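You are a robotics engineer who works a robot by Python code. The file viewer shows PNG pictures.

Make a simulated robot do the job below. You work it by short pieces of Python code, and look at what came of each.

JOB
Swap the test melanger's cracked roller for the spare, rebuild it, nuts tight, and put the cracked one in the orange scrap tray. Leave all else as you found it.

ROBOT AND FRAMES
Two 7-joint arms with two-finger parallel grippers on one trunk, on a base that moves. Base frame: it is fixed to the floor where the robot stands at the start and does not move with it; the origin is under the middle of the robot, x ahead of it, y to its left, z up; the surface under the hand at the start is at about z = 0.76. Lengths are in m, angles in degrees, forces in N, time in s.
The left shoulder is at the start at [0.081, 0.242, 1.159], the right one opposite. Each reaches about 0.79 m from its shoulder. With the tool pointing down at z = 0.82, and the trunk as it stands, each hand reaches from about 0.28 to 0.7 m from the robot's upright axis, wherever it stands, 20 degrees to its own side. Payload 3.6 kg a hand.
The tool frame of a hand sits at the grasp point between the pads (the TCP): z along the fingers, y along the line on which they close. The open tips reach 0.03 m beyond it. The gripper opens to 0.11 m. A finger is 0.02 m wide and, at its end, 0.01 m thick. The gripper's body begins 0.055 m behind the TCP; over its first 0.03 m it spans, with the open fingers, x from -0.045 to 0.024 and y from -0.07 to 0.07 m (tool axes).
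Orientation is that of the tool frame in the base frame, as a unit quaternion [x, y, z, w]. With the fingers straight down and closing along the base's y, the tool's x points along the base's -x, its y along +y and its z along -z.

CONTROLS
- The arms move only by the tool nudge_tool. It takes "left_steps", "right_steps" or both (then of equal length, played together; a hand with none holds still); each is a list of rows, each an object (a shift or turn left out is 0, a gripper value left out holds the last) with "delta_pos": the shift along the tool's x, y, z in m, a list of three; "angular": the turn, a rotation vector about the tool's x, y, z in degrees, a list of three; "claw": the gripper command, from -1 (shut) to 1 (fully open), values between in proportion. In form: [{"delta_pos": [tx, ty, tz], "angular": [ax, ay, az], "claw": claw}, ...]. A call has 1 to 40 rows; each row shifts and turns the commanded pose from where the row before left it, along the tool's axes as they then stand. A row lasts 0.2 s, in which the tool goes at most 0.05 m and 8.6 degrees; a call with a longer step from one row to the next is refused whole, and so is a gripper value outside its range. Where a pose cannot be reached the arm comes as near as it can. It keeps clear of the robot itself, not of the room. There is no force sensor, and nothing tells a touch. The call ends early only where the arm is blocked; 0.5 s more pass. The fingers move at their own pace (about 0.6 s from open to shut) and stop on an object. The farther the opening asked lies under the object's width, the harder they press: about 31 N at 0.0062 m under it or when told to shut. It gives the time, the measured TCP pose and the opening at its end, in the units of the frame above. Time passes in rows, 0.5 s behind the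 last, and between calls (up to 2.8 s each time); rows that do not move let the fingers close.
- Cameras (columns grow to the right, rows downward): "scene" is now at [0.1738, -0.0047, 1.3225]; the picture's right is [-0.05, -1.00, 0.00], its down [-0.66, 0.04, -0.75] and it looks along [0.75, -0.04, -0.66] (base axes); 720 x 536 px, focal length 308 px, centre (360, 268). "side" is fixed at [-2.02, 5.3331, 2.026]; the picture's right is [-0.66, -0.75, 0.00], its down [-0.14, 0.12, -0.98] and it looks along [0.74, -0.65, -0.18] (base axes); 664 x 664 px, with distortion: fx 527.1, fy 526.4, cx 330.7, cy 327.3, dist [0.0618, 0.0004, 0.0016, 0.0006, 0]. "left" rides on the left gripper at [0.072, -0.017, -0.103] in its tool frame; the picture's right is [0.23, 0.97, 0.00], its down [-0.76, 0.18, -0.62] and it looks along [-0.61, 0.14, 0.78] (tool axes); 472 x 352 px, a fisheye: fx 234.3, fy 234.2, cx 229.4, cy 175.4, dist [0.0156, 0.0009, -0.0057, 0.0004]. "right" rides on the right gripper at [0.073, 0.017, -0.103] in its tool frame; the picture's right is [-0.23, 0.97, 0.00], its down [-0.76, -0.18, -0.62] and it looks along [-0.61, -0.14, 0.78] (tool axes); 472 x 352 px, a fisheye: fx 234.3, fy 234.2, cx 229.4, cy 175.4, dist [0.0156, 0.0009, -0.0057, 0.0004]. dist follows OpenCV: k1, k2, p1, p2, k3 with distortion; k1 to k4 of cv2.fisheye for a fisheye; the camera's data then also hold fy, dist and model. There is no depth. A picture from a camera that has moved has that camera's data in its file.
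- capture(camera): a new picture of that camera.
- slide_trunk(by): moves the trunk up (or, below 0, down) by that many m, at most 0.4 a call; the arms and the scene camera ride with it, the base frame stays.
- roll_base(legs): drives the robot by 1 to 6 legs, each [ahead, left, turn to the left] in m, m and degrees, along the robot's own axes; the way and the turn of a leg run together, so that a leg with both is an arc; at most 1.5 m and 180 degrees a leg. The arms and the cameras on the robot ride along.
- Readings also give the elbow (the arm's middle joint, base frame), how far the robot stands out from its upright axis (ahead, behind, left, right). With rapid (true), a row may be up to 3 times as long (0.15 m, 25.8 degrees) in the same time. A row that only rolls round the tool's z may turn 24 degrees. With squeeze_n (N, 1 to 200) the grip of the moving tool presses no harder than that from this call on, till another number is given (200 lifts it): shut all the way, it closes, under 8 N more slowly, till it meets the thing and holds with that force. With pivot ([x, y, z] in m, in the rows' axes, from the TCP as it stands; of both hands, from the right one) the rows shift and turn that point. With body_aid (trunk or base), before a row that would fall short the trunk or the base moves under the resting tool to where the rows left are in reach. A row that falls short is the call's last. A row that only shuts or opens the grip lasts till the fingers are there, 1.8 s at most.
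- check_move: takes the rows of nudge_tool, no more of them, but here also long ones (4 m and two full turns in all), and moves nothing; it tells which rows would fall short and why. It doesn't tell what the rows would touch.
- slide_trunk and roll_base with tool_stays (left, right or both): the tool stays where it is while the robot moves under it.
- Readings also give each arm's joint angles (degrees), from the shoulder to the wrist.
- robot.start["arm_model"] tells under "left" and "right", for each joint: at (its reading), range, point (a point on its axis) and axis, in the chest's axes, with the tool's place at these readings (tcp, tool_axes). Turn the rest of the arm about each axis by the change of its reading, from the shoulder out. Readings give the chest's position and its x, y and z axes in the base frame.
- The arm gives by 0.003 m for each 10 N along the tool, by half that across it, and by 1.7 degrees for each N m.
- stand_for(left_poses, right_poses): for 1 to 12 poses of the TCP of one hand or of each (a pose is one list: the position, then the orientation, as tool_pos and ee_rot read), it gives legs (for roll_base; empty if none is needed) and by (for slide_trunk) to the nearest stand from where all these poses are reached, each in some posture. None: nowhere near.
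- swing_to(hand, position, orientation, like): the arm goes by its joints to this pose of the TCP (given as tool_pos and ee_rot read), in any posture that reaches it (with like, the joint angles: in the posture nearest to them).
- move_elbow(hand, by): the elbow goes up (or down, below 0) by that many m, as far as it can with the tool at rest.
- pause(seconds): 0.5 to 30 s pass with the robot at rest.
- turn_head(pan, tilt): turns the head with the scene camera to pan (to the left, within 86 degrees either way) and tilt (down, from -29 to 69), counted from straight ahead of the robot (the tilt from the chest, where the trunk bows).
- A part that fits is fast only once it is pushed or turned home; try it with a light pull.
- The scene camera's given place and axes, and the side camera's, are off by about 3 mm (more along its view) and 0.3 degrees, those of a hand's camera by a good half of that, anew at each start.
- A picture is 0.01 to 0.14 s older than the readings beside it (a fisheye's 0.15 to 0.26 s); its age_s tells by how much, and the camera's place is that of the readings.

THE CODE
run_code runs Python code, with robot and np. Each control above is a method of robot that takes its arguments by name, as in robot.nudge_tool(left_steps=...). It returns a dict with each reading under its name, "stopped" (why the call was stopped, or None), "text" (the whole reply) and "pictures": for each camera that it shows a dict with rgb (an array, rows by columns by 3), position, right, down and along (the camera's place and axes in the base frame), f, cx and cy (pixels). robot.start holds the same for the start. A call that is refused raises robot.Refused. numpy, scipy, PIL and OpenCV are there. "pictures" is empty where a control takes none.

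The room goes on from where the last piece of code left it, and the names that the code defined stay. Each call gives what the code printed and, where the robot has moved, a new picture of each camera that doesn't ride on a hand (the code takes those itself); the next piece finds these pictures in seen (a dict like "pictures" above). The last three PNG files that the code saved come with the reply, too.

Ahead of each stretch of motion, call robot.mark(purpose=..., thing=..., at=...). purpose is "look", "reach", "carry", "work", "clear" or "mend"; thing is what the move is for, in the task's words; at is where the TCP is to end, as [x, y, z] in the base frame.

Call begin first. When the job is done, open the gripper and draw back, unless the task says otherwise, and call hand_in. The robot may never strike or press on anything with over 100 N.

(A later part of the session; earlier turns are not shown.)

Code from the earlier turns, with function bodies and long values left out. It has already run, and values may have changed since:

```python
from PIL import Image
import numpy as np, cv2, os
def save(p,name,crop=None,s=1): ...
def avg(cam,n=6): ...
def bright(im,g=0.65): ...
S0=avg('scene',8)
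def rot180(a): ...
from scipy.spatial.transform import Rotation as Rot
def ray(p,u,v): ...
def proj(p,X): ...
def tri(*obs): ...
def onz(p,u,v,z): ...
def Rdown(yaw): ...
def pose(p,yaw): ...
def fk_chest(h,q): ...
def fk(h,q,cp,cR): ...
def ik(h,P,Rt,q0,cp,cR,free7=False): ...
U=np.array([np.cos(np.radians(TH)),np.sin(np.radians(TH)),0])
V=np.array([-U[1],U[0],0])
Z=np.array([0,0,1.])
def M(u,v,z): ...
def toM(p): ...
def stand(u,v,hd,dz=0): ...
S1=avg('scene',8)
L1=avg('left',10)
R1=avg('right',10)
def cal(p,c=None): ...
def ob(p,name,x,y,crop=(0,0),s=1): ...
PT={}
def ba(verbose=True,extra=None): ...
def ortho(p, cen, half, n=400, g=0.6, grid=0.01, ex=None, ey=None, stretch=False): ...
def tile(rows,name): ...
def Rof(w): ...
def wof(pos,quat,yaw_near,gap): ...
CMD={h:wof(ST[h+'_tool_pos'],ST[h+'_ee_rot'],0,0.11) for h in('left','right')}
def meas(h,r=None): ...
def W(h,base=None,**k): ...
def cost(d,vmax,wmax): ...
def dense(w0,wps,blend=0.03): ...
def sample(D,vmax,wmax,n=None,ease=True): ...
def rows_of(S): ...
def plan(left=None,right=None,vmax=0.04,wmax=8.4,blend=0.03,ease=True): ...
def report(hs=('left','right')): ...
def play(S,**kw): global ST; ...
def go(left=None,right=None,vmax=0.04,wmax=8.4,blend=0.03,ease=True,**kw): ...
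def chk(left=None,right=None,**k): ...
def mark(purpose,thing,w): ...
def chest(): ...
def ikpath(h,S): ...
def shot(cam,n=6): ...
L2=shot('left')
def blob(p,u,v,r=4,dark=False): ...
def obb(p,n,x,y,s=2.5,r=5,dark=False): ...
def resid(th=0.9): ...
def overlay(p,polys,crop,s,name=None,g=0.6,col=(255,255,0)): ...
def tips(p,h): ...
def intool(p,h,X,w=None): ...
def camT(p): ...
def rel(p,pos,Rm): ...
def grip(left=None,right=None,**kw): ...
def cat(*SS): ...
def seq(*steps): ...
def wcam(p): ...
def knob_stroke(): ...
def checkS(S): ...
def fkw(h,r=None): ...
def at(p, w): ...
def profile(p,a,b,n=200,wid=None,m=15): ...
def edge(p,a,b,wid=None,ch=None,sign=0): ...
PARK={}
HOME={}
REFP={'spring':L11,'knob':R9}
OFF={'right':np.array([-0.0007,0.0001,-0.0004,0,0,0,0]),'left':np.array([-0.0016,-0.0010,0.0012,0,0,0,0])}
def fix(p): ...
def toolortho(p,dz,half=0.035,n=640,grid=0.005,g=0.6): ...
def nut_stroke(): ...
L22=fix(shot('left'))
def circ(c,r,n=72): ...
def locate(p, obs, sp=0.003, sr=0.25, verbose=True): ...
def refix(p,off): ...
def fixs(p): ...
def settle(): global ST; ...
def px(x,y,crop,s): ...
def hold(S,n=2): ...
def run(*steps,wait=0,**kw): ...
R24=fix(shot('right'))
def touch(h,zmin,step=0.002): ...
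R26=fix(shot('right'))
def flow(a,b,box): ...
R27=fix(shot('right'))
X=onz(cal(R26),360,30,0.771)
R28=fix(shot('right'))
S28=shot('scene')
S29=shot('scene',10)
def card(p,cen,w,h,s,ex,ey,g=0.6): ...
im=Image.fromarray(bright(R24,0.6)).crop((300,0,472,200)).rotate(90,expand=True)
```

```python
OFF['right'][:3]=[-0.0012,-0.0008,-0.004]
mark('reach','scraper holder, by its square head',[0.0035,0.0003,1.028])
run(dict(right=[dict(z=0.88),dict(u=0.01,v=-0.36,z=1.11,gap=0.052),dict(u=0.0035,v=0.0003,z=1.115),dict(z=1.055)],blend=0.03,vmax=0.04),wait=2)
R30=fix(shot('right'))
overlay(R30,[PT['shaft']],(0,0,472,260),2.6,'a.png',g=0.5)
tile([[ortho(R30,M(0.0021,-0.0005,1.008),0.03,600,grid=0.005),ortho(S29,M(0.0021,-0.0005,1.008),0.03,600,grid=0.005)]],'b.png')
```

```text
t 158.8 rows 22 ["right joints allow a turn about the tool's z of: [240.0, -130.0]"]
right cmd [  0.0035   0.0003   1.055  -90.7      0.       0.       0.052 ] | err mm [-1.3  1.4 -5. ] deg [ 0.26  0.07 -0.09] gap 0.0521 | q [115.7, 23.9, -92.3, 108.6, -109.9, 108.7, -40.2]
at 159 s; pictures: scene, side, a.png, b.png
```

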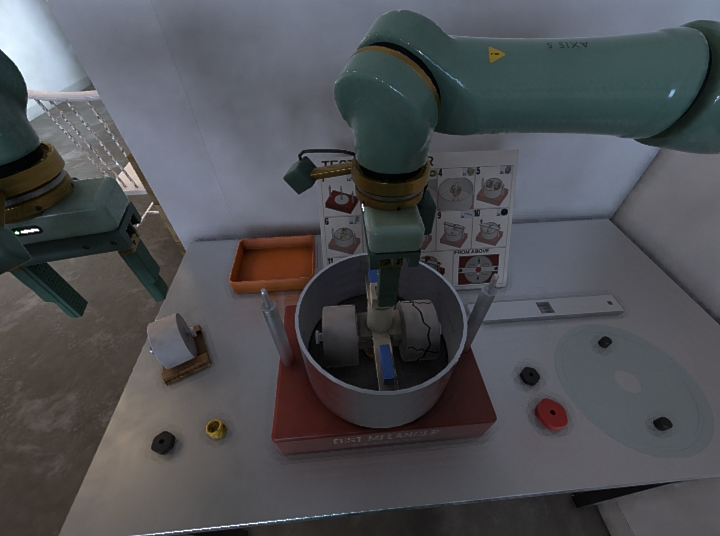

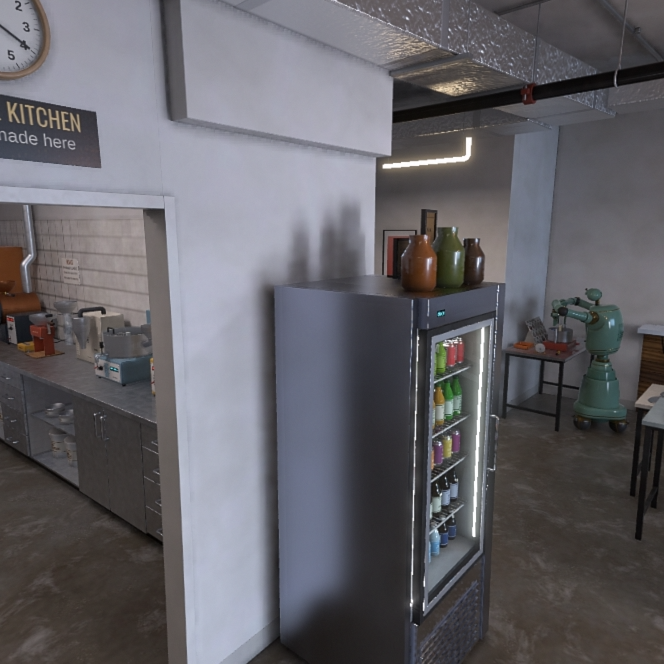

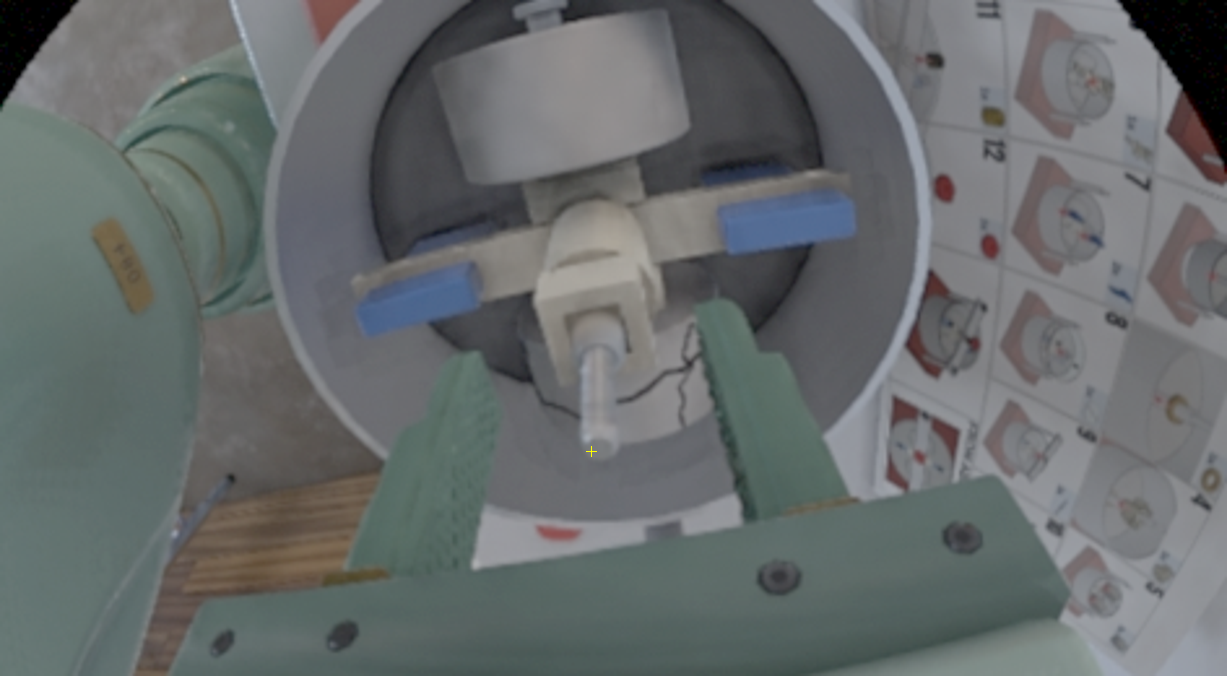

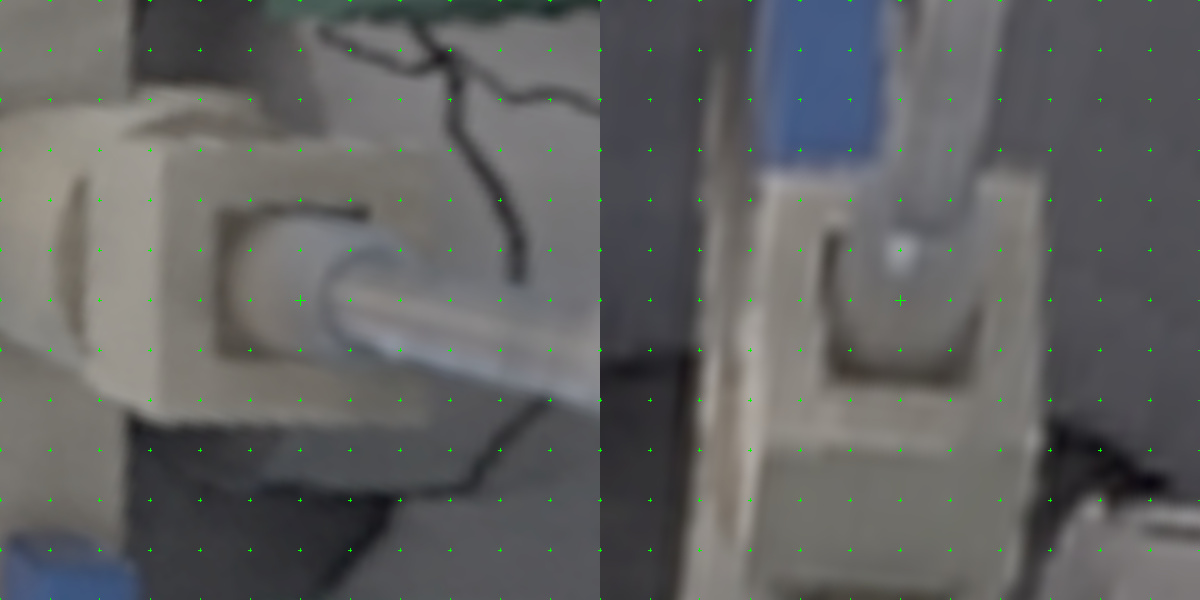

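```python
REFP['holder_before']=R30; REFP['inside_scene']=S29
run(dict(right=dict(u=0.0047,v=0.0005,z=1.028,yaw=-90.4,gap=0.042),vmax=0.012),('grip',{'right':0}))
HOME['holder']=CMD['right'].copy(); R31=fix(shot('right')); REFP['holder']=R31
mark('carry','scraper holder with its scrapers, off the shaft',[0.0,-0.36,1.2])
run(dict(right=dict(dz=0.03),vmax=0.008),wait=2)
R32=fix(shot('right')); S32=shot('scene')
overlay(R31,[],(0,0,472,260),2.6,'a.png',g=0.5); overlay(R32,[],(0,0,472,260),2.6,'b.png',g=0.5); overlay(S32,[],(300,250,460,405),6,'c.png',g=0.5)
```

```text
t 160.3 rows 4 ["right joints allow a turn about the tool's z of: [240.0, -130.0]"]
right cmd [  0.0047   0.0005   1.028  -90.4      0.       0.       0.    ] | err mm [-3.4 -0.  -3.9] deg [-0.04 -0.09 -0.07] gap 0.0276 | q [112.7, 23.8, -93.9, 109.7, -112.0, 106.0, -38.0]
t 162.0 rows 8 ["right joints allow a turn about the tool's z of: [240.0, -130.0]"]
right cmd [  0.0047   0.0005   1.058  -90.4      0.       0.       0.    ] | err mm [-2.1  0.6 -3.9] deg [-0.04 -0.25 -0.06] gap 0.0277 | q [116.2, 23.7, -92.3, 108.2, -109.4, 108.8, -40.4]
at 162 s; pictures: scene, side, a.png, b.png, c.png
```

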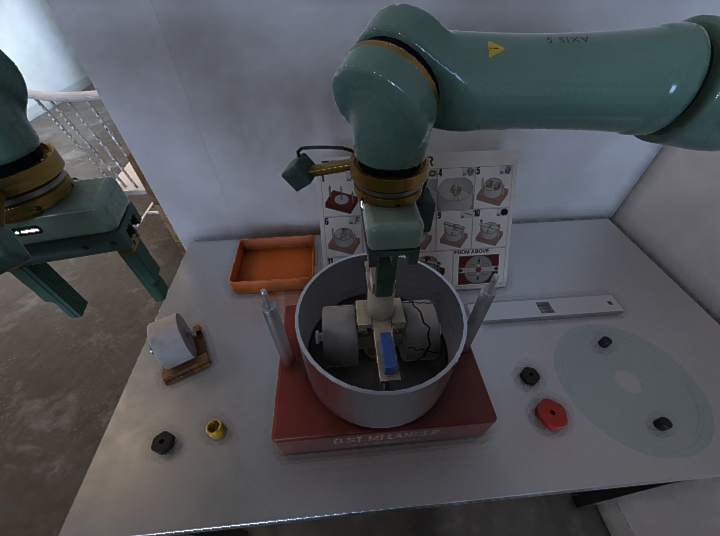

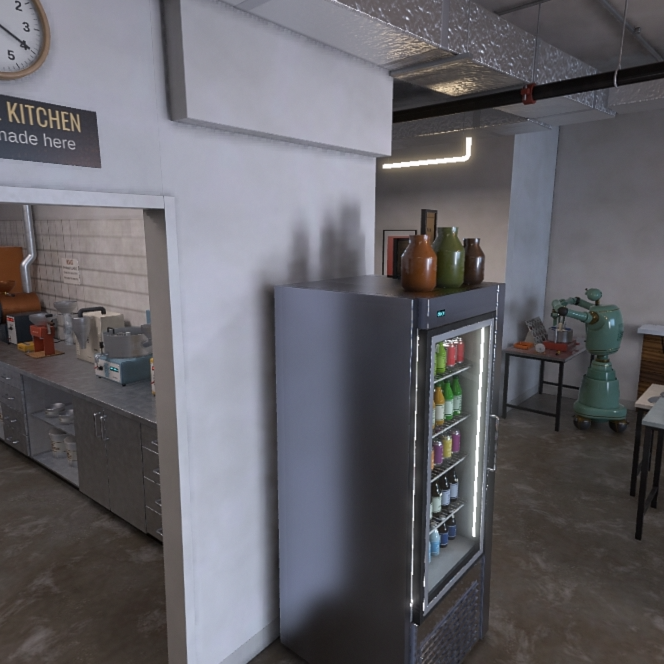

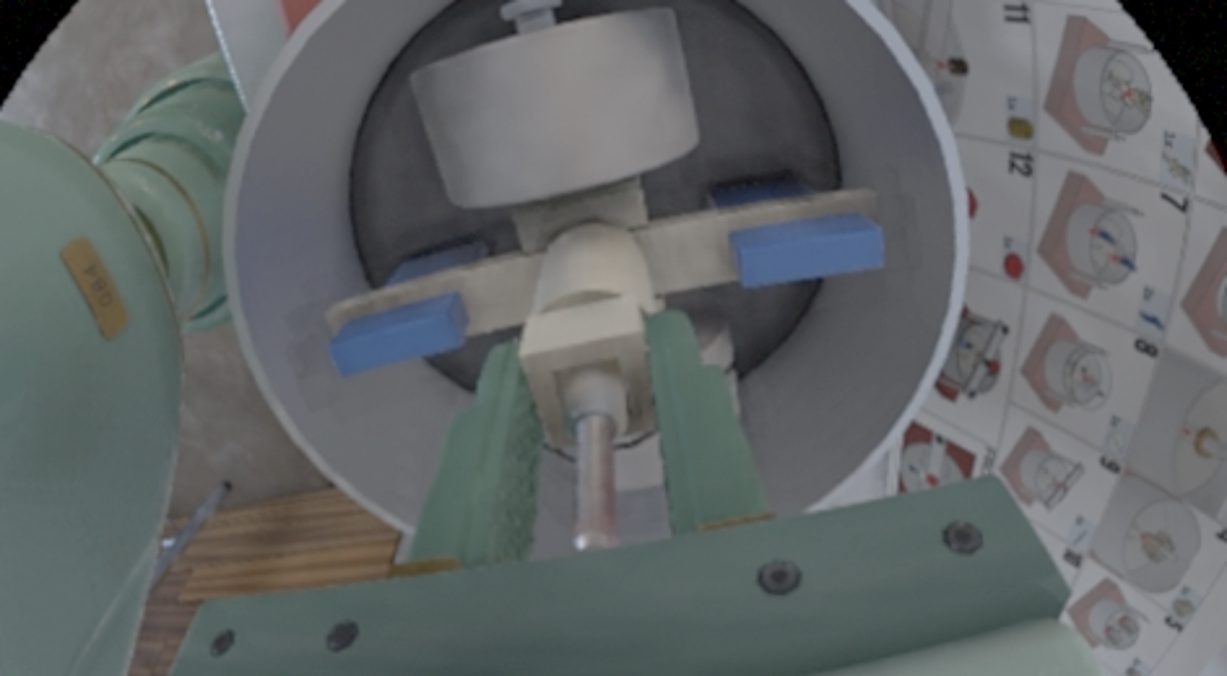

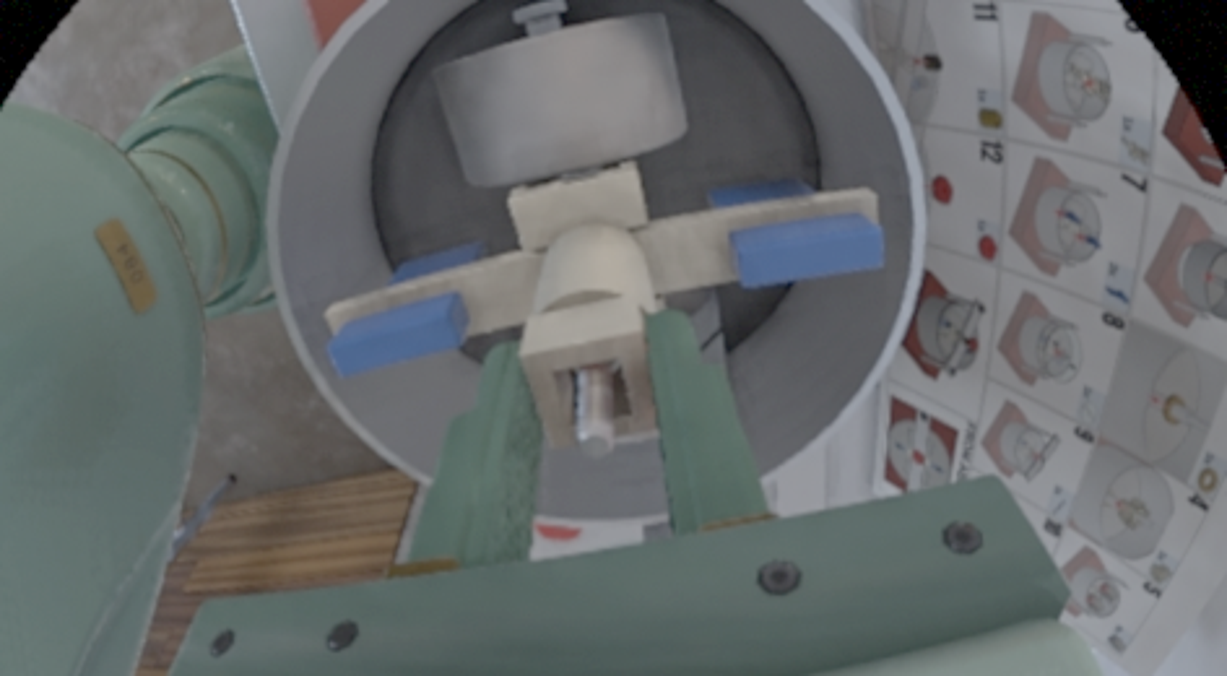

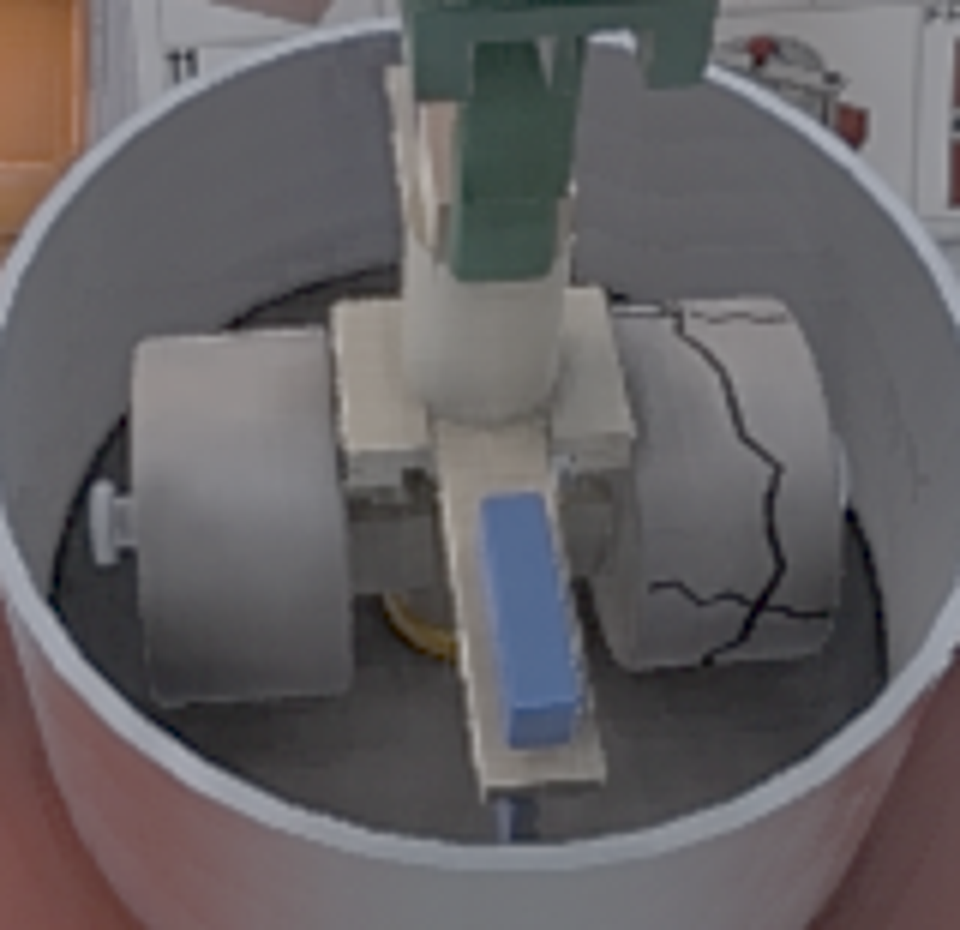

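```python
REFP['holder_up']=R32
run(dict(right=dict(z=1.21),vmax=0.02),wait=2)
R33=fix(shot('right')); S33=shot('scene'); L33=fix(shot('left')); REFP['holder_top']=R33; REFP['holder_top_scene']=S33
overlay(S33,[PT['shaft']],(290,130,480,405),4,'a.png',g=0.5); overlay(R33,[PT['shaft']],(0,0,472,260),2.6,'b.png',g=0.5)
overlay(S33,[],(335,290,430,375),12,'c.png',g=0.45)
```

```text
t 164.3 rows 11 ["right joints allow a turn about the tool's z of: [250.0, -110.0]"]
right cmd [  0.0047   0.0005   1.21   -90.4      0.       0.       0.    ] | err mm [ 0.   1.3 -3.6] deg [-0.04 -0.25 -0.06] gap 0.0277 | q [134.7, 20.2, -90.0, 92.3, -100.1, 124.7, -58.1]
at 164 s; pictures: scene, side, a.png, b.png, c.png
```

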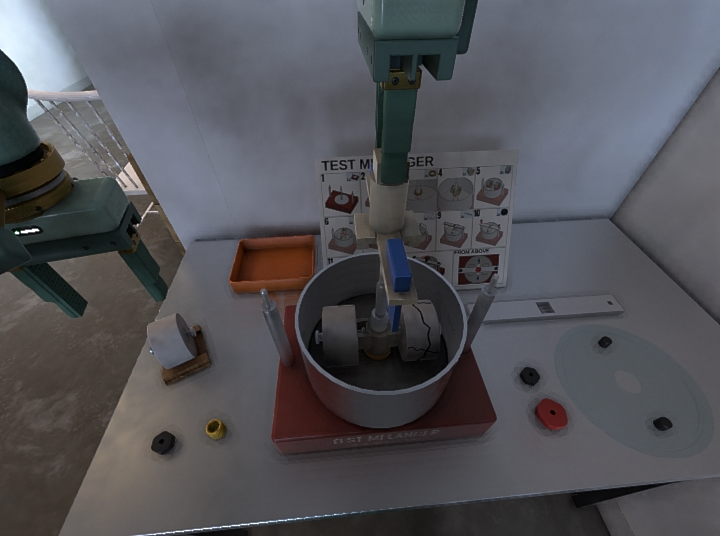

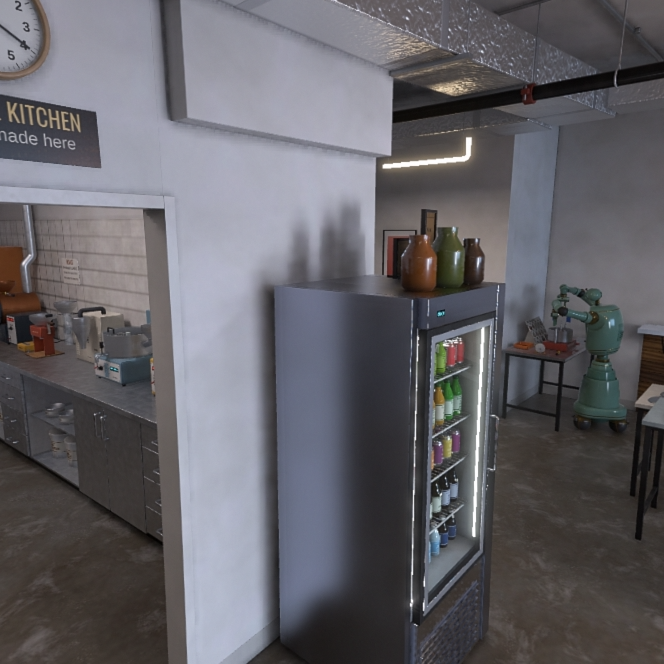

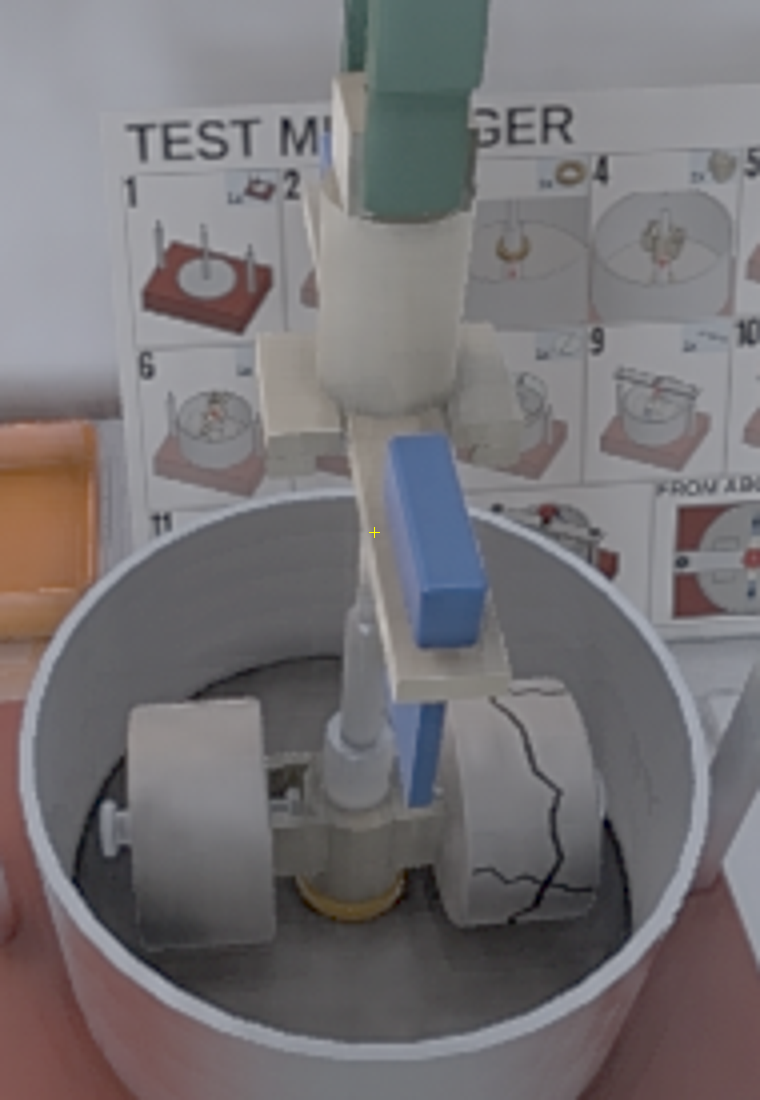

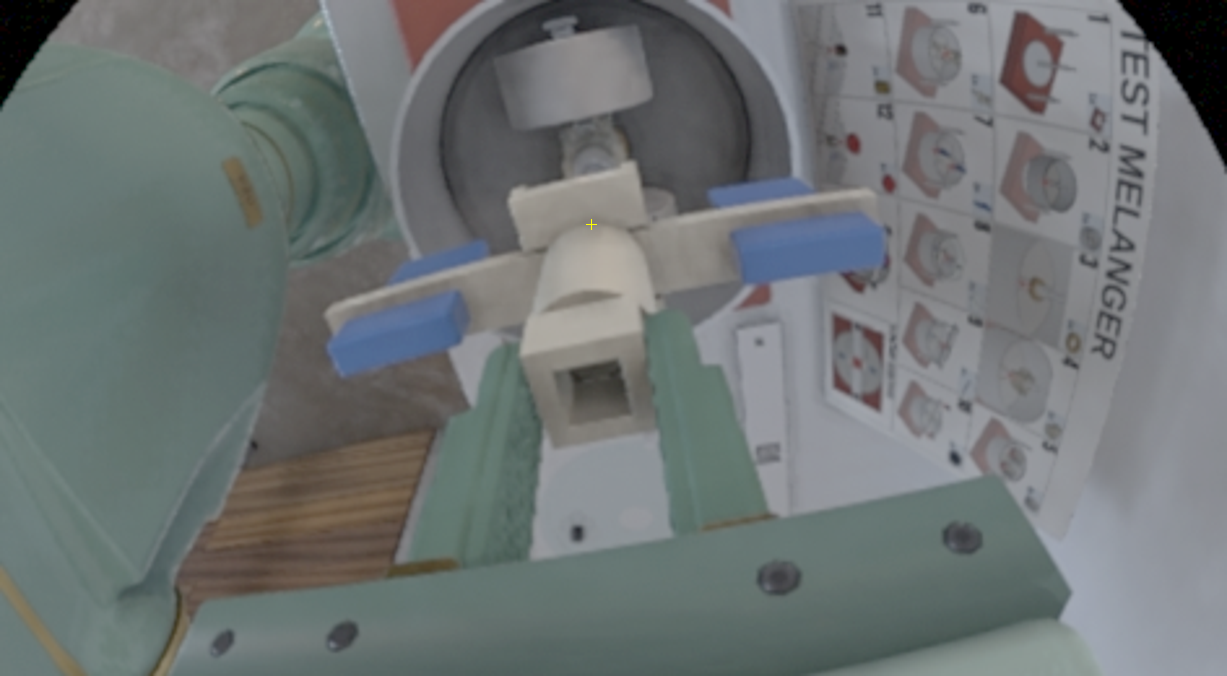

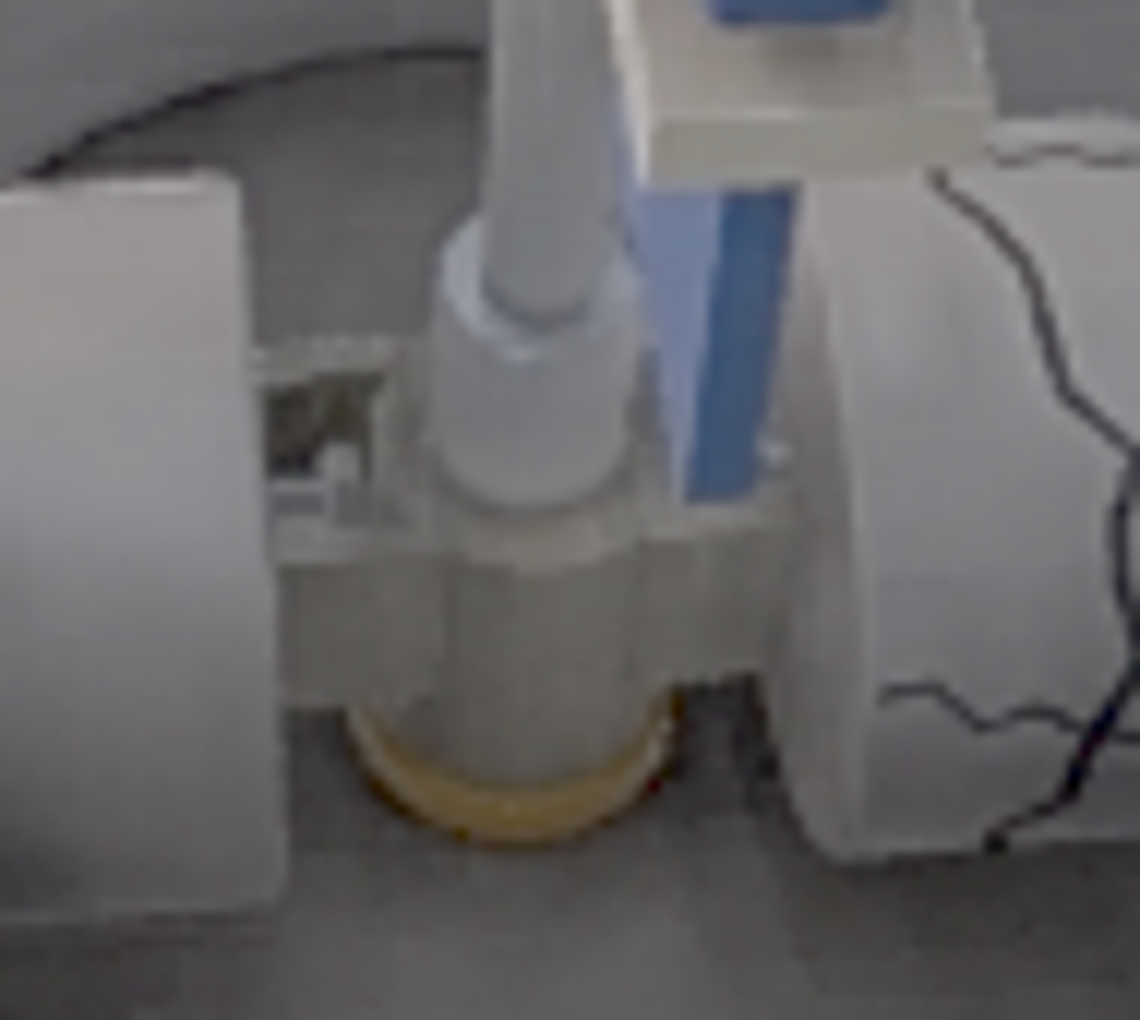

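```python
def onplane(p,u,v,P0,n):
    o,d=ray(cal(p),u,v); return o+d*((np.asarray(P0)-o)@n)/(d@n)
print('holder lip bottom',toM(onplane(S33,*px(290,478,(290,130),4),M(-0.014,0,0),U)),'blade bottom',toM(onplane(S33,*px(418,805,(290,130),4),M(-0.085,0,0),U)))
def tangent(p,pts,uc):
    A=[];b=[]
    for (u,v),sg in pts:
        o,d=ray(cal(p),u,v); o=toM(o); d=np.array([d@U,d[2]]); d/=np.linalg.norm(d); n=np.array([-d[1],d[0]])
        A.append([n[1],sg]); b.append(n@[o[0],o[2]]-n[0]*uc)
    return np.linalg.solve(A,b)
print('left roller zc,R',tangent(S29,[(px(290,413,(300,250),7.5),1),(px(310,873,(300,250),7.5),-1)],0.003))
print('right roller zc,R',tangent(S29,[(px(860,375,(300,250),7.5),1),(px(900,830,(300,250),7.5),-1)],0.001))
def roller(c,ax,R=0.043,hw=0.022,fl=0.036,fr=0.0095):
    ax=ax/np.linalg.norm(ax); e=np.cross(ax,Z); e/=np.linalg.norm(e); t=np.linspace(0,2*np.pi,73)[:,None]; ring=np.cos(t)*e+np.sin(t)*np.cross(e,ax)
    return [c+s*hw*ax+R*ring for s in(1,-1)]+[c+s*fl*ax+fr*ring for s in(1,-1)]
AXH=Rot.from_euler('z',-0.5,degrees=True).apply(V)
```

```text
holder lip bottom [-0.014   0.0261  1.096 ] blade bottom [-0.085   0.0007  1.048 ]
left roller zc,R [0.9063 0.0453]
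right roller zc,R [0.9069 0.0455]
at 164 s; pictures: none, as the robot has not moved
```

```python
S34=shot('scene',8)
tile([[ortho(S29,M(0.002,-0.0005,0.9515),0.12,660,grid=0.01,g=0.5),ortho(R30,M(0.002,-0.0005,0.9515),0.12,660,grid=0.01,g=0.5)]],'a.png')
c0=M(0.002,-0.0005,0.9065)
overlay(S29,roller(c0+0.058*AXH,AXH,0.045)+roller(c0-0.058*AXH,AXH,0.045)+[circ(M(0.002,-0.0005,0.965),0.1115)],(290,250,470,405),6.5,'b.png',g=0.5)
sp=toM(tri((cal(S1),172,341),(cal(S0),236,337),(cal(L22),642/2.6,346/2.6))[0]); print(sp)
axs=Rot.from_euler('z',22,degrees=True).apply(V)
tile([[overlay(p,roller(M(*sp),axs,0.045),(int(x)-40,int(y)-40,int(x)+40,int(y)+40),5.5) for p in ps for x,y in [proj(cal(p),M(*sp))]] for ps in ((S1,S0,L22),(L2,L1,R1))],'c.png')
```

```text
[0.0787 0.3674 0.8121]
at 164 s; pictures: a.png, b.png, c.png
```

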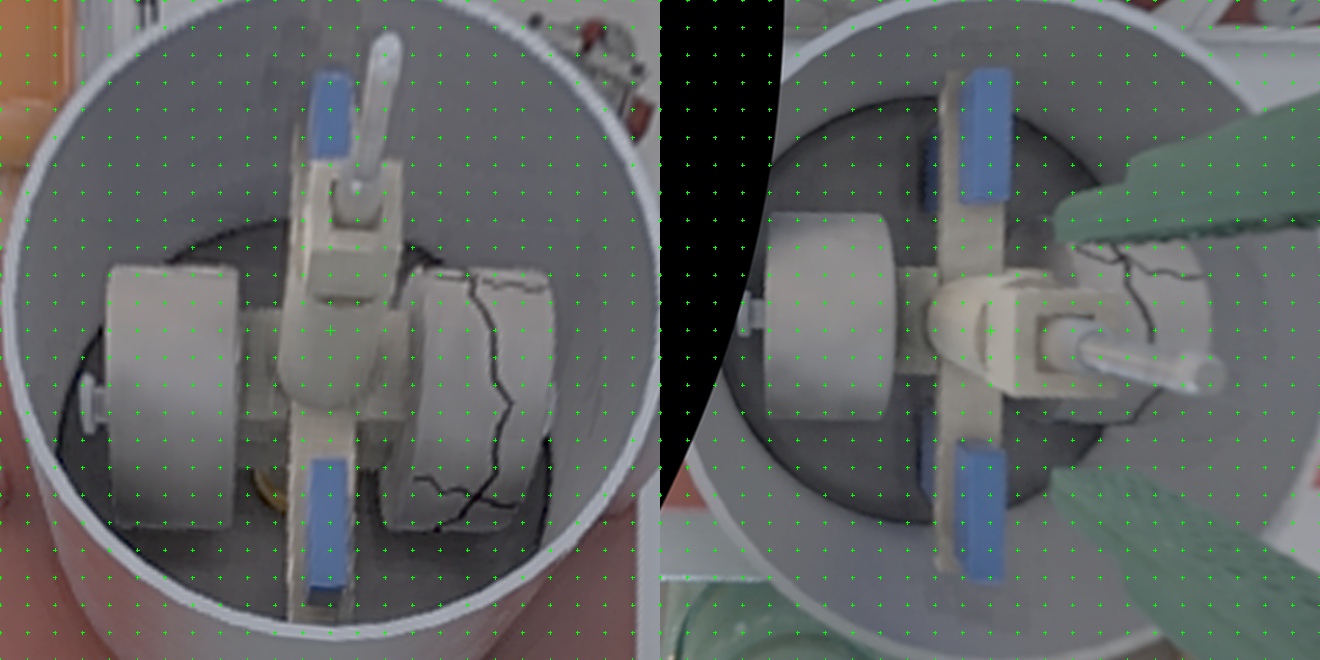

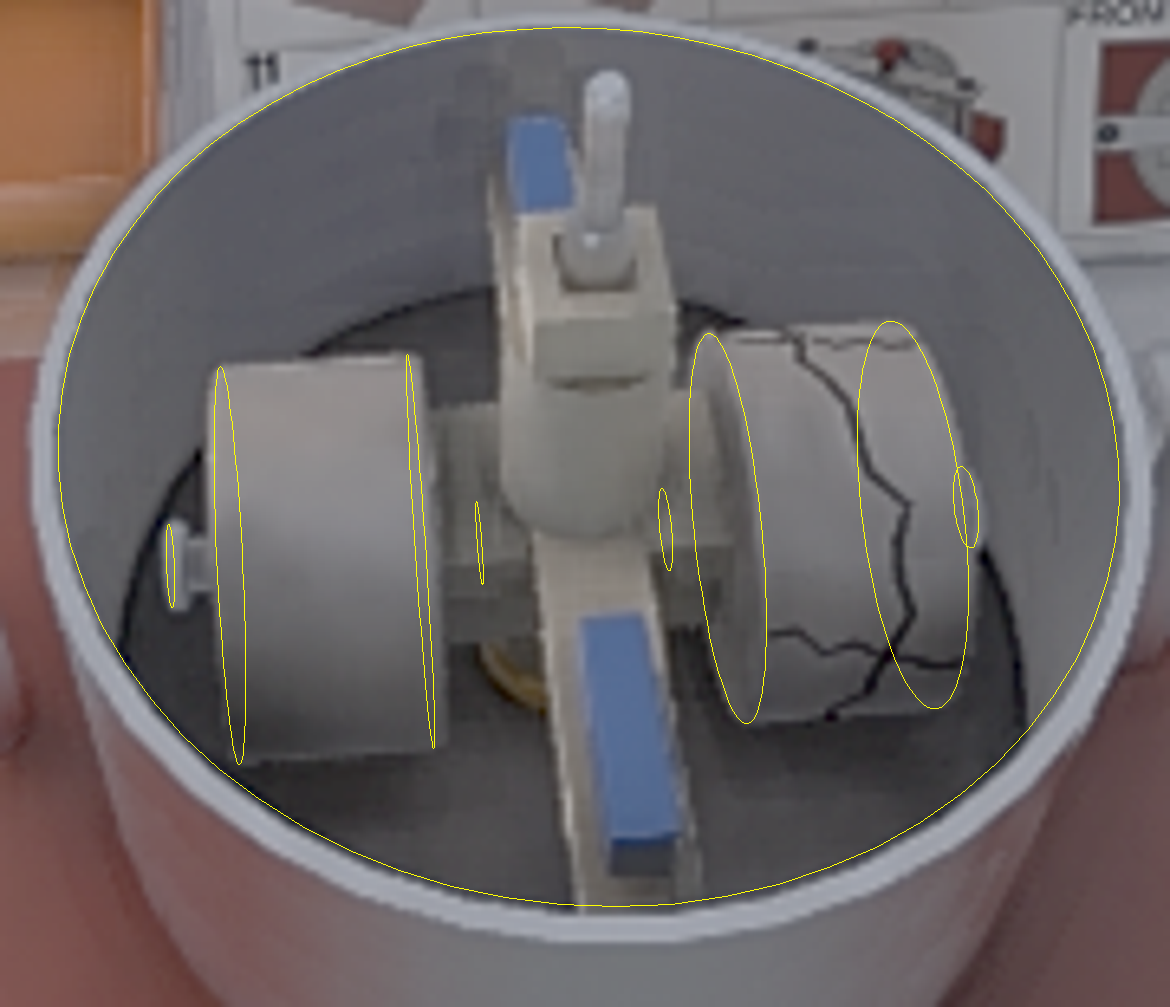

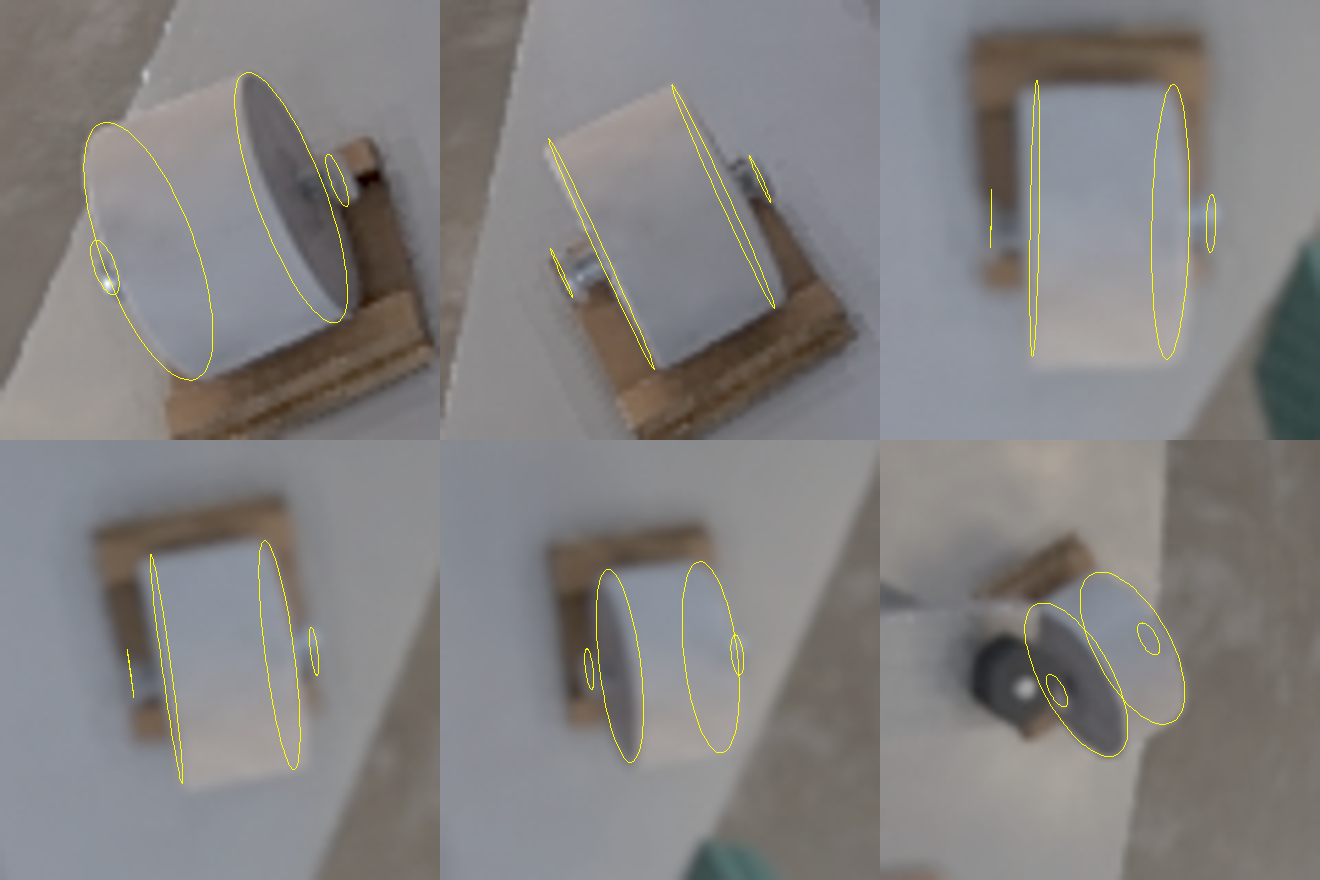

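```python
print('hub top',toM(onplane(S33,*px(330,563,(335,290),12),M(-0.011,0,0),U)),toM(onplane(S33,*px(330,345,(335,290),12),M(0.016,0,0),U)))
for n,(x,y) in dict(nl=(229,281),fl=(240,238),fr=(315,235)).items(): print(n,toM(onz(cal(S1),x,y,0.798)))
print(toM(onz(cal(L2),378/2.5,347/2.5,0.762)),toM(onz(cal(L2),361/2.5,362/2.5,0.798)),toM(onz(cal(L2),543/2.5,392/2.5,0.798)),toM(onz(cal(L2),520/2.5,494/2.5,0.798)),toM(onz(cal(L2),360/2.5,468/2.5,0.798)))
for tu in (-30,30):
    S=seq(dict(left=[dict(z=1.12,v=0.22),dict(u=0.011*np.sign(-tu),v=-0.0575,z=1.12,yaw=-0.5,tu=tu,gap=0.058),dict(z=0.952)],vmax=0.05),dict(left=dict(z=1.17),vmax=0.05))
    print(tu,len(S['left']),checkS(S)); print(ikpath('left',S['left'])[[12,-7,-1]].round(0))
```

```text
hub top [-0.011   0.0248  0.9194] [0.016  0.0222 0.9262]
nl [0.232  0.2998 0.798 ]
fl [0.3797 0.3011 0.798 ]
fr [0.3736 0.1096 0.798 ]
[0.2304 0.1234 0.762 ] [0.2281 0.1157 0.798 ] [0.2249 0.2986 0.798 ] [0.3668 0.3001 0.798 ] [0.3707 0.115  0.798 ]
CHECK: left hand would fall short: row 4, 5, 6, 7, 8, 16, 17, 18 (row 4: the arm would meet the other arm; short by 0.02 m and 2.0 degrees; no clear posture reaches the last pose from here; it does with the base 0.071 m ahead and -0.071 to the left and the trunk moved by -0.15; with body_aid the robot looks for a place from which the rows are in reach)
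-30 19 False
[[ 100.  -17. -101.   47.  -96.  119. -158.    0.]
 [ 100.  -17. -101.   47.  -96.  119. -158.    0.]
 [ 126.  -18. -100.   39.  -90.  143. -172.   12.]]
CHECK: left hand would fall short: row 6, 7, 8, 16, 17, 18 (row 6: the arm would meet the other arm; short by 0.033 m and 4.0 degrees; another posture of the arm reaches the last pose; with body_aid the robot looks for a place from which the rows are in reach)
30 19 False
[[ 112.  -12. -106.  100. -139.   98.  -94.    0.]
 [ 112.  -12. -106.  100. -139.   98.  -94.    0.]
 [ 135.   -7.  -88.   91. -121.  111. -118.    0.]]
at 164 s; pictures: scene, side
```

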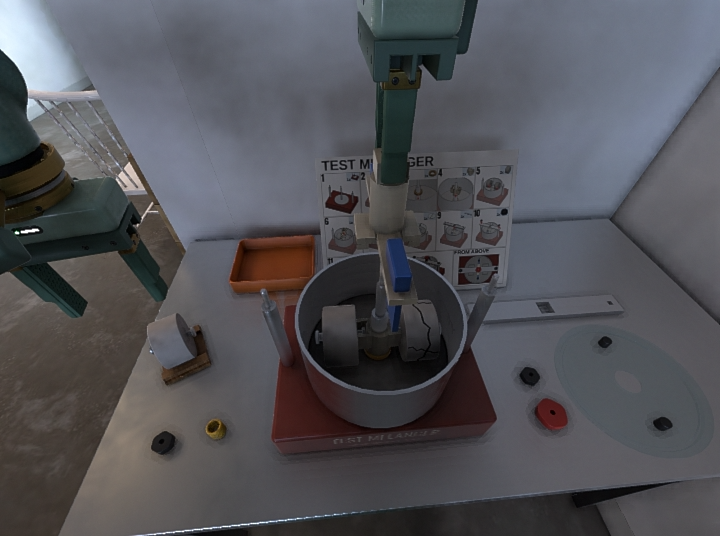

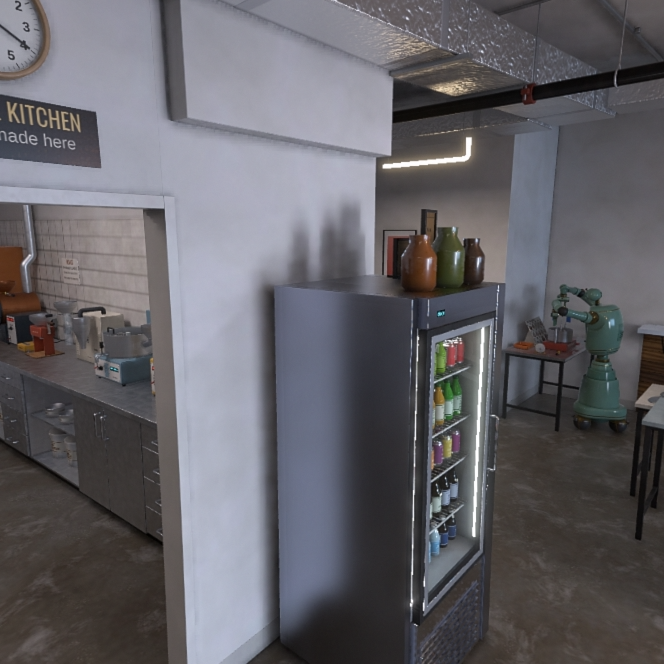

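```python
print(OFF)
RC=np.array([0.0015,-0.0585,0.9065]); TILT=24
def roller_grip(c,ang):
    a=np.radians(ang); return np.array([c[0]+0.0187*np.cos(a),c[1]+0.0187*np.sin(a),c[2]+0.052,180+ang,-TILT*np.cos(a),-TILT*np.sin(a),0.058])
G=roller_grip(RC,-0.5)-OFF['left']; print(G)
mark('reach','cracked roller',G)
S=seq(dict(left=[W('left',u=0.0,v=0.17,z=1.125,yaw=70,tu=-8),W('left',G,z=1.125),W('left',G,z=1.0)],right=dict(u=0.0,v=-0.37,z=1.19),blend=0.025,vmax=0.03))
S2_=cat(S,{'left':np.array([S['left'][-1],G,W('left',G,z=1.17)]),'right':np.array([S['right'][-1]]*3)})
if checkS(S2_):
    play(hold(S,2))
    L35=fix(shot('left')); S35=shot('scene')
    overlay(L35,roller(M(*RC),AXH,0.045,0.0238)+[PT['shaft']],(0,0,472,260),2.6,'a.png',g=0.5)
    overlay(S35,roller(M(*RC),AXH,0.045,0.0238)[:2]+tips(L35,'left'),(300,190,500,400),5,'b.png',g=0.5)
```

```text
{'right': array([-0.0012, -0.0008, -0.004 ,  0.    ,  0.    ,  0.    ,  0.    ]), 'left': array([-0.0016, -0.001 , -0.0008,  0.    ,  0.    ,  0.    ,  0.    ])}
[  0.0218  -0.0577   0.9593 179.5    -23.9991   0.2094   0.058 ]
t 170.4 rows 28 ["left joints allow a turn about the tool's z of: [190.0, -170.0]", "right joints allow a turn about the tool's z of: [300.0, -50.0]"]
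left cmd [  0.0218  -0.0577   1.     179.5    -23.9991   0.2094   0.058 ] | err mm [-1.4  0.3 -1.2] deg [-0.37 -0.2   0.07] gap 0.0586 | q [101.4, -14.7, -88.9, 51.0, -111.8, 126.3, 22.8]
right cmd [  0.    -0.37   1.19 -90.4    0.     0.     0.  ] | err mm [-1.5 -2.7 -3.8] deg [-0.04 -0.09 -0.07] gap 0.0277 | q [157.9, 67.7, -122.5, 95.8, -123.3, 142.3, -119.2]
at 170 s; pictures: scene, side, a.png, b.png
```

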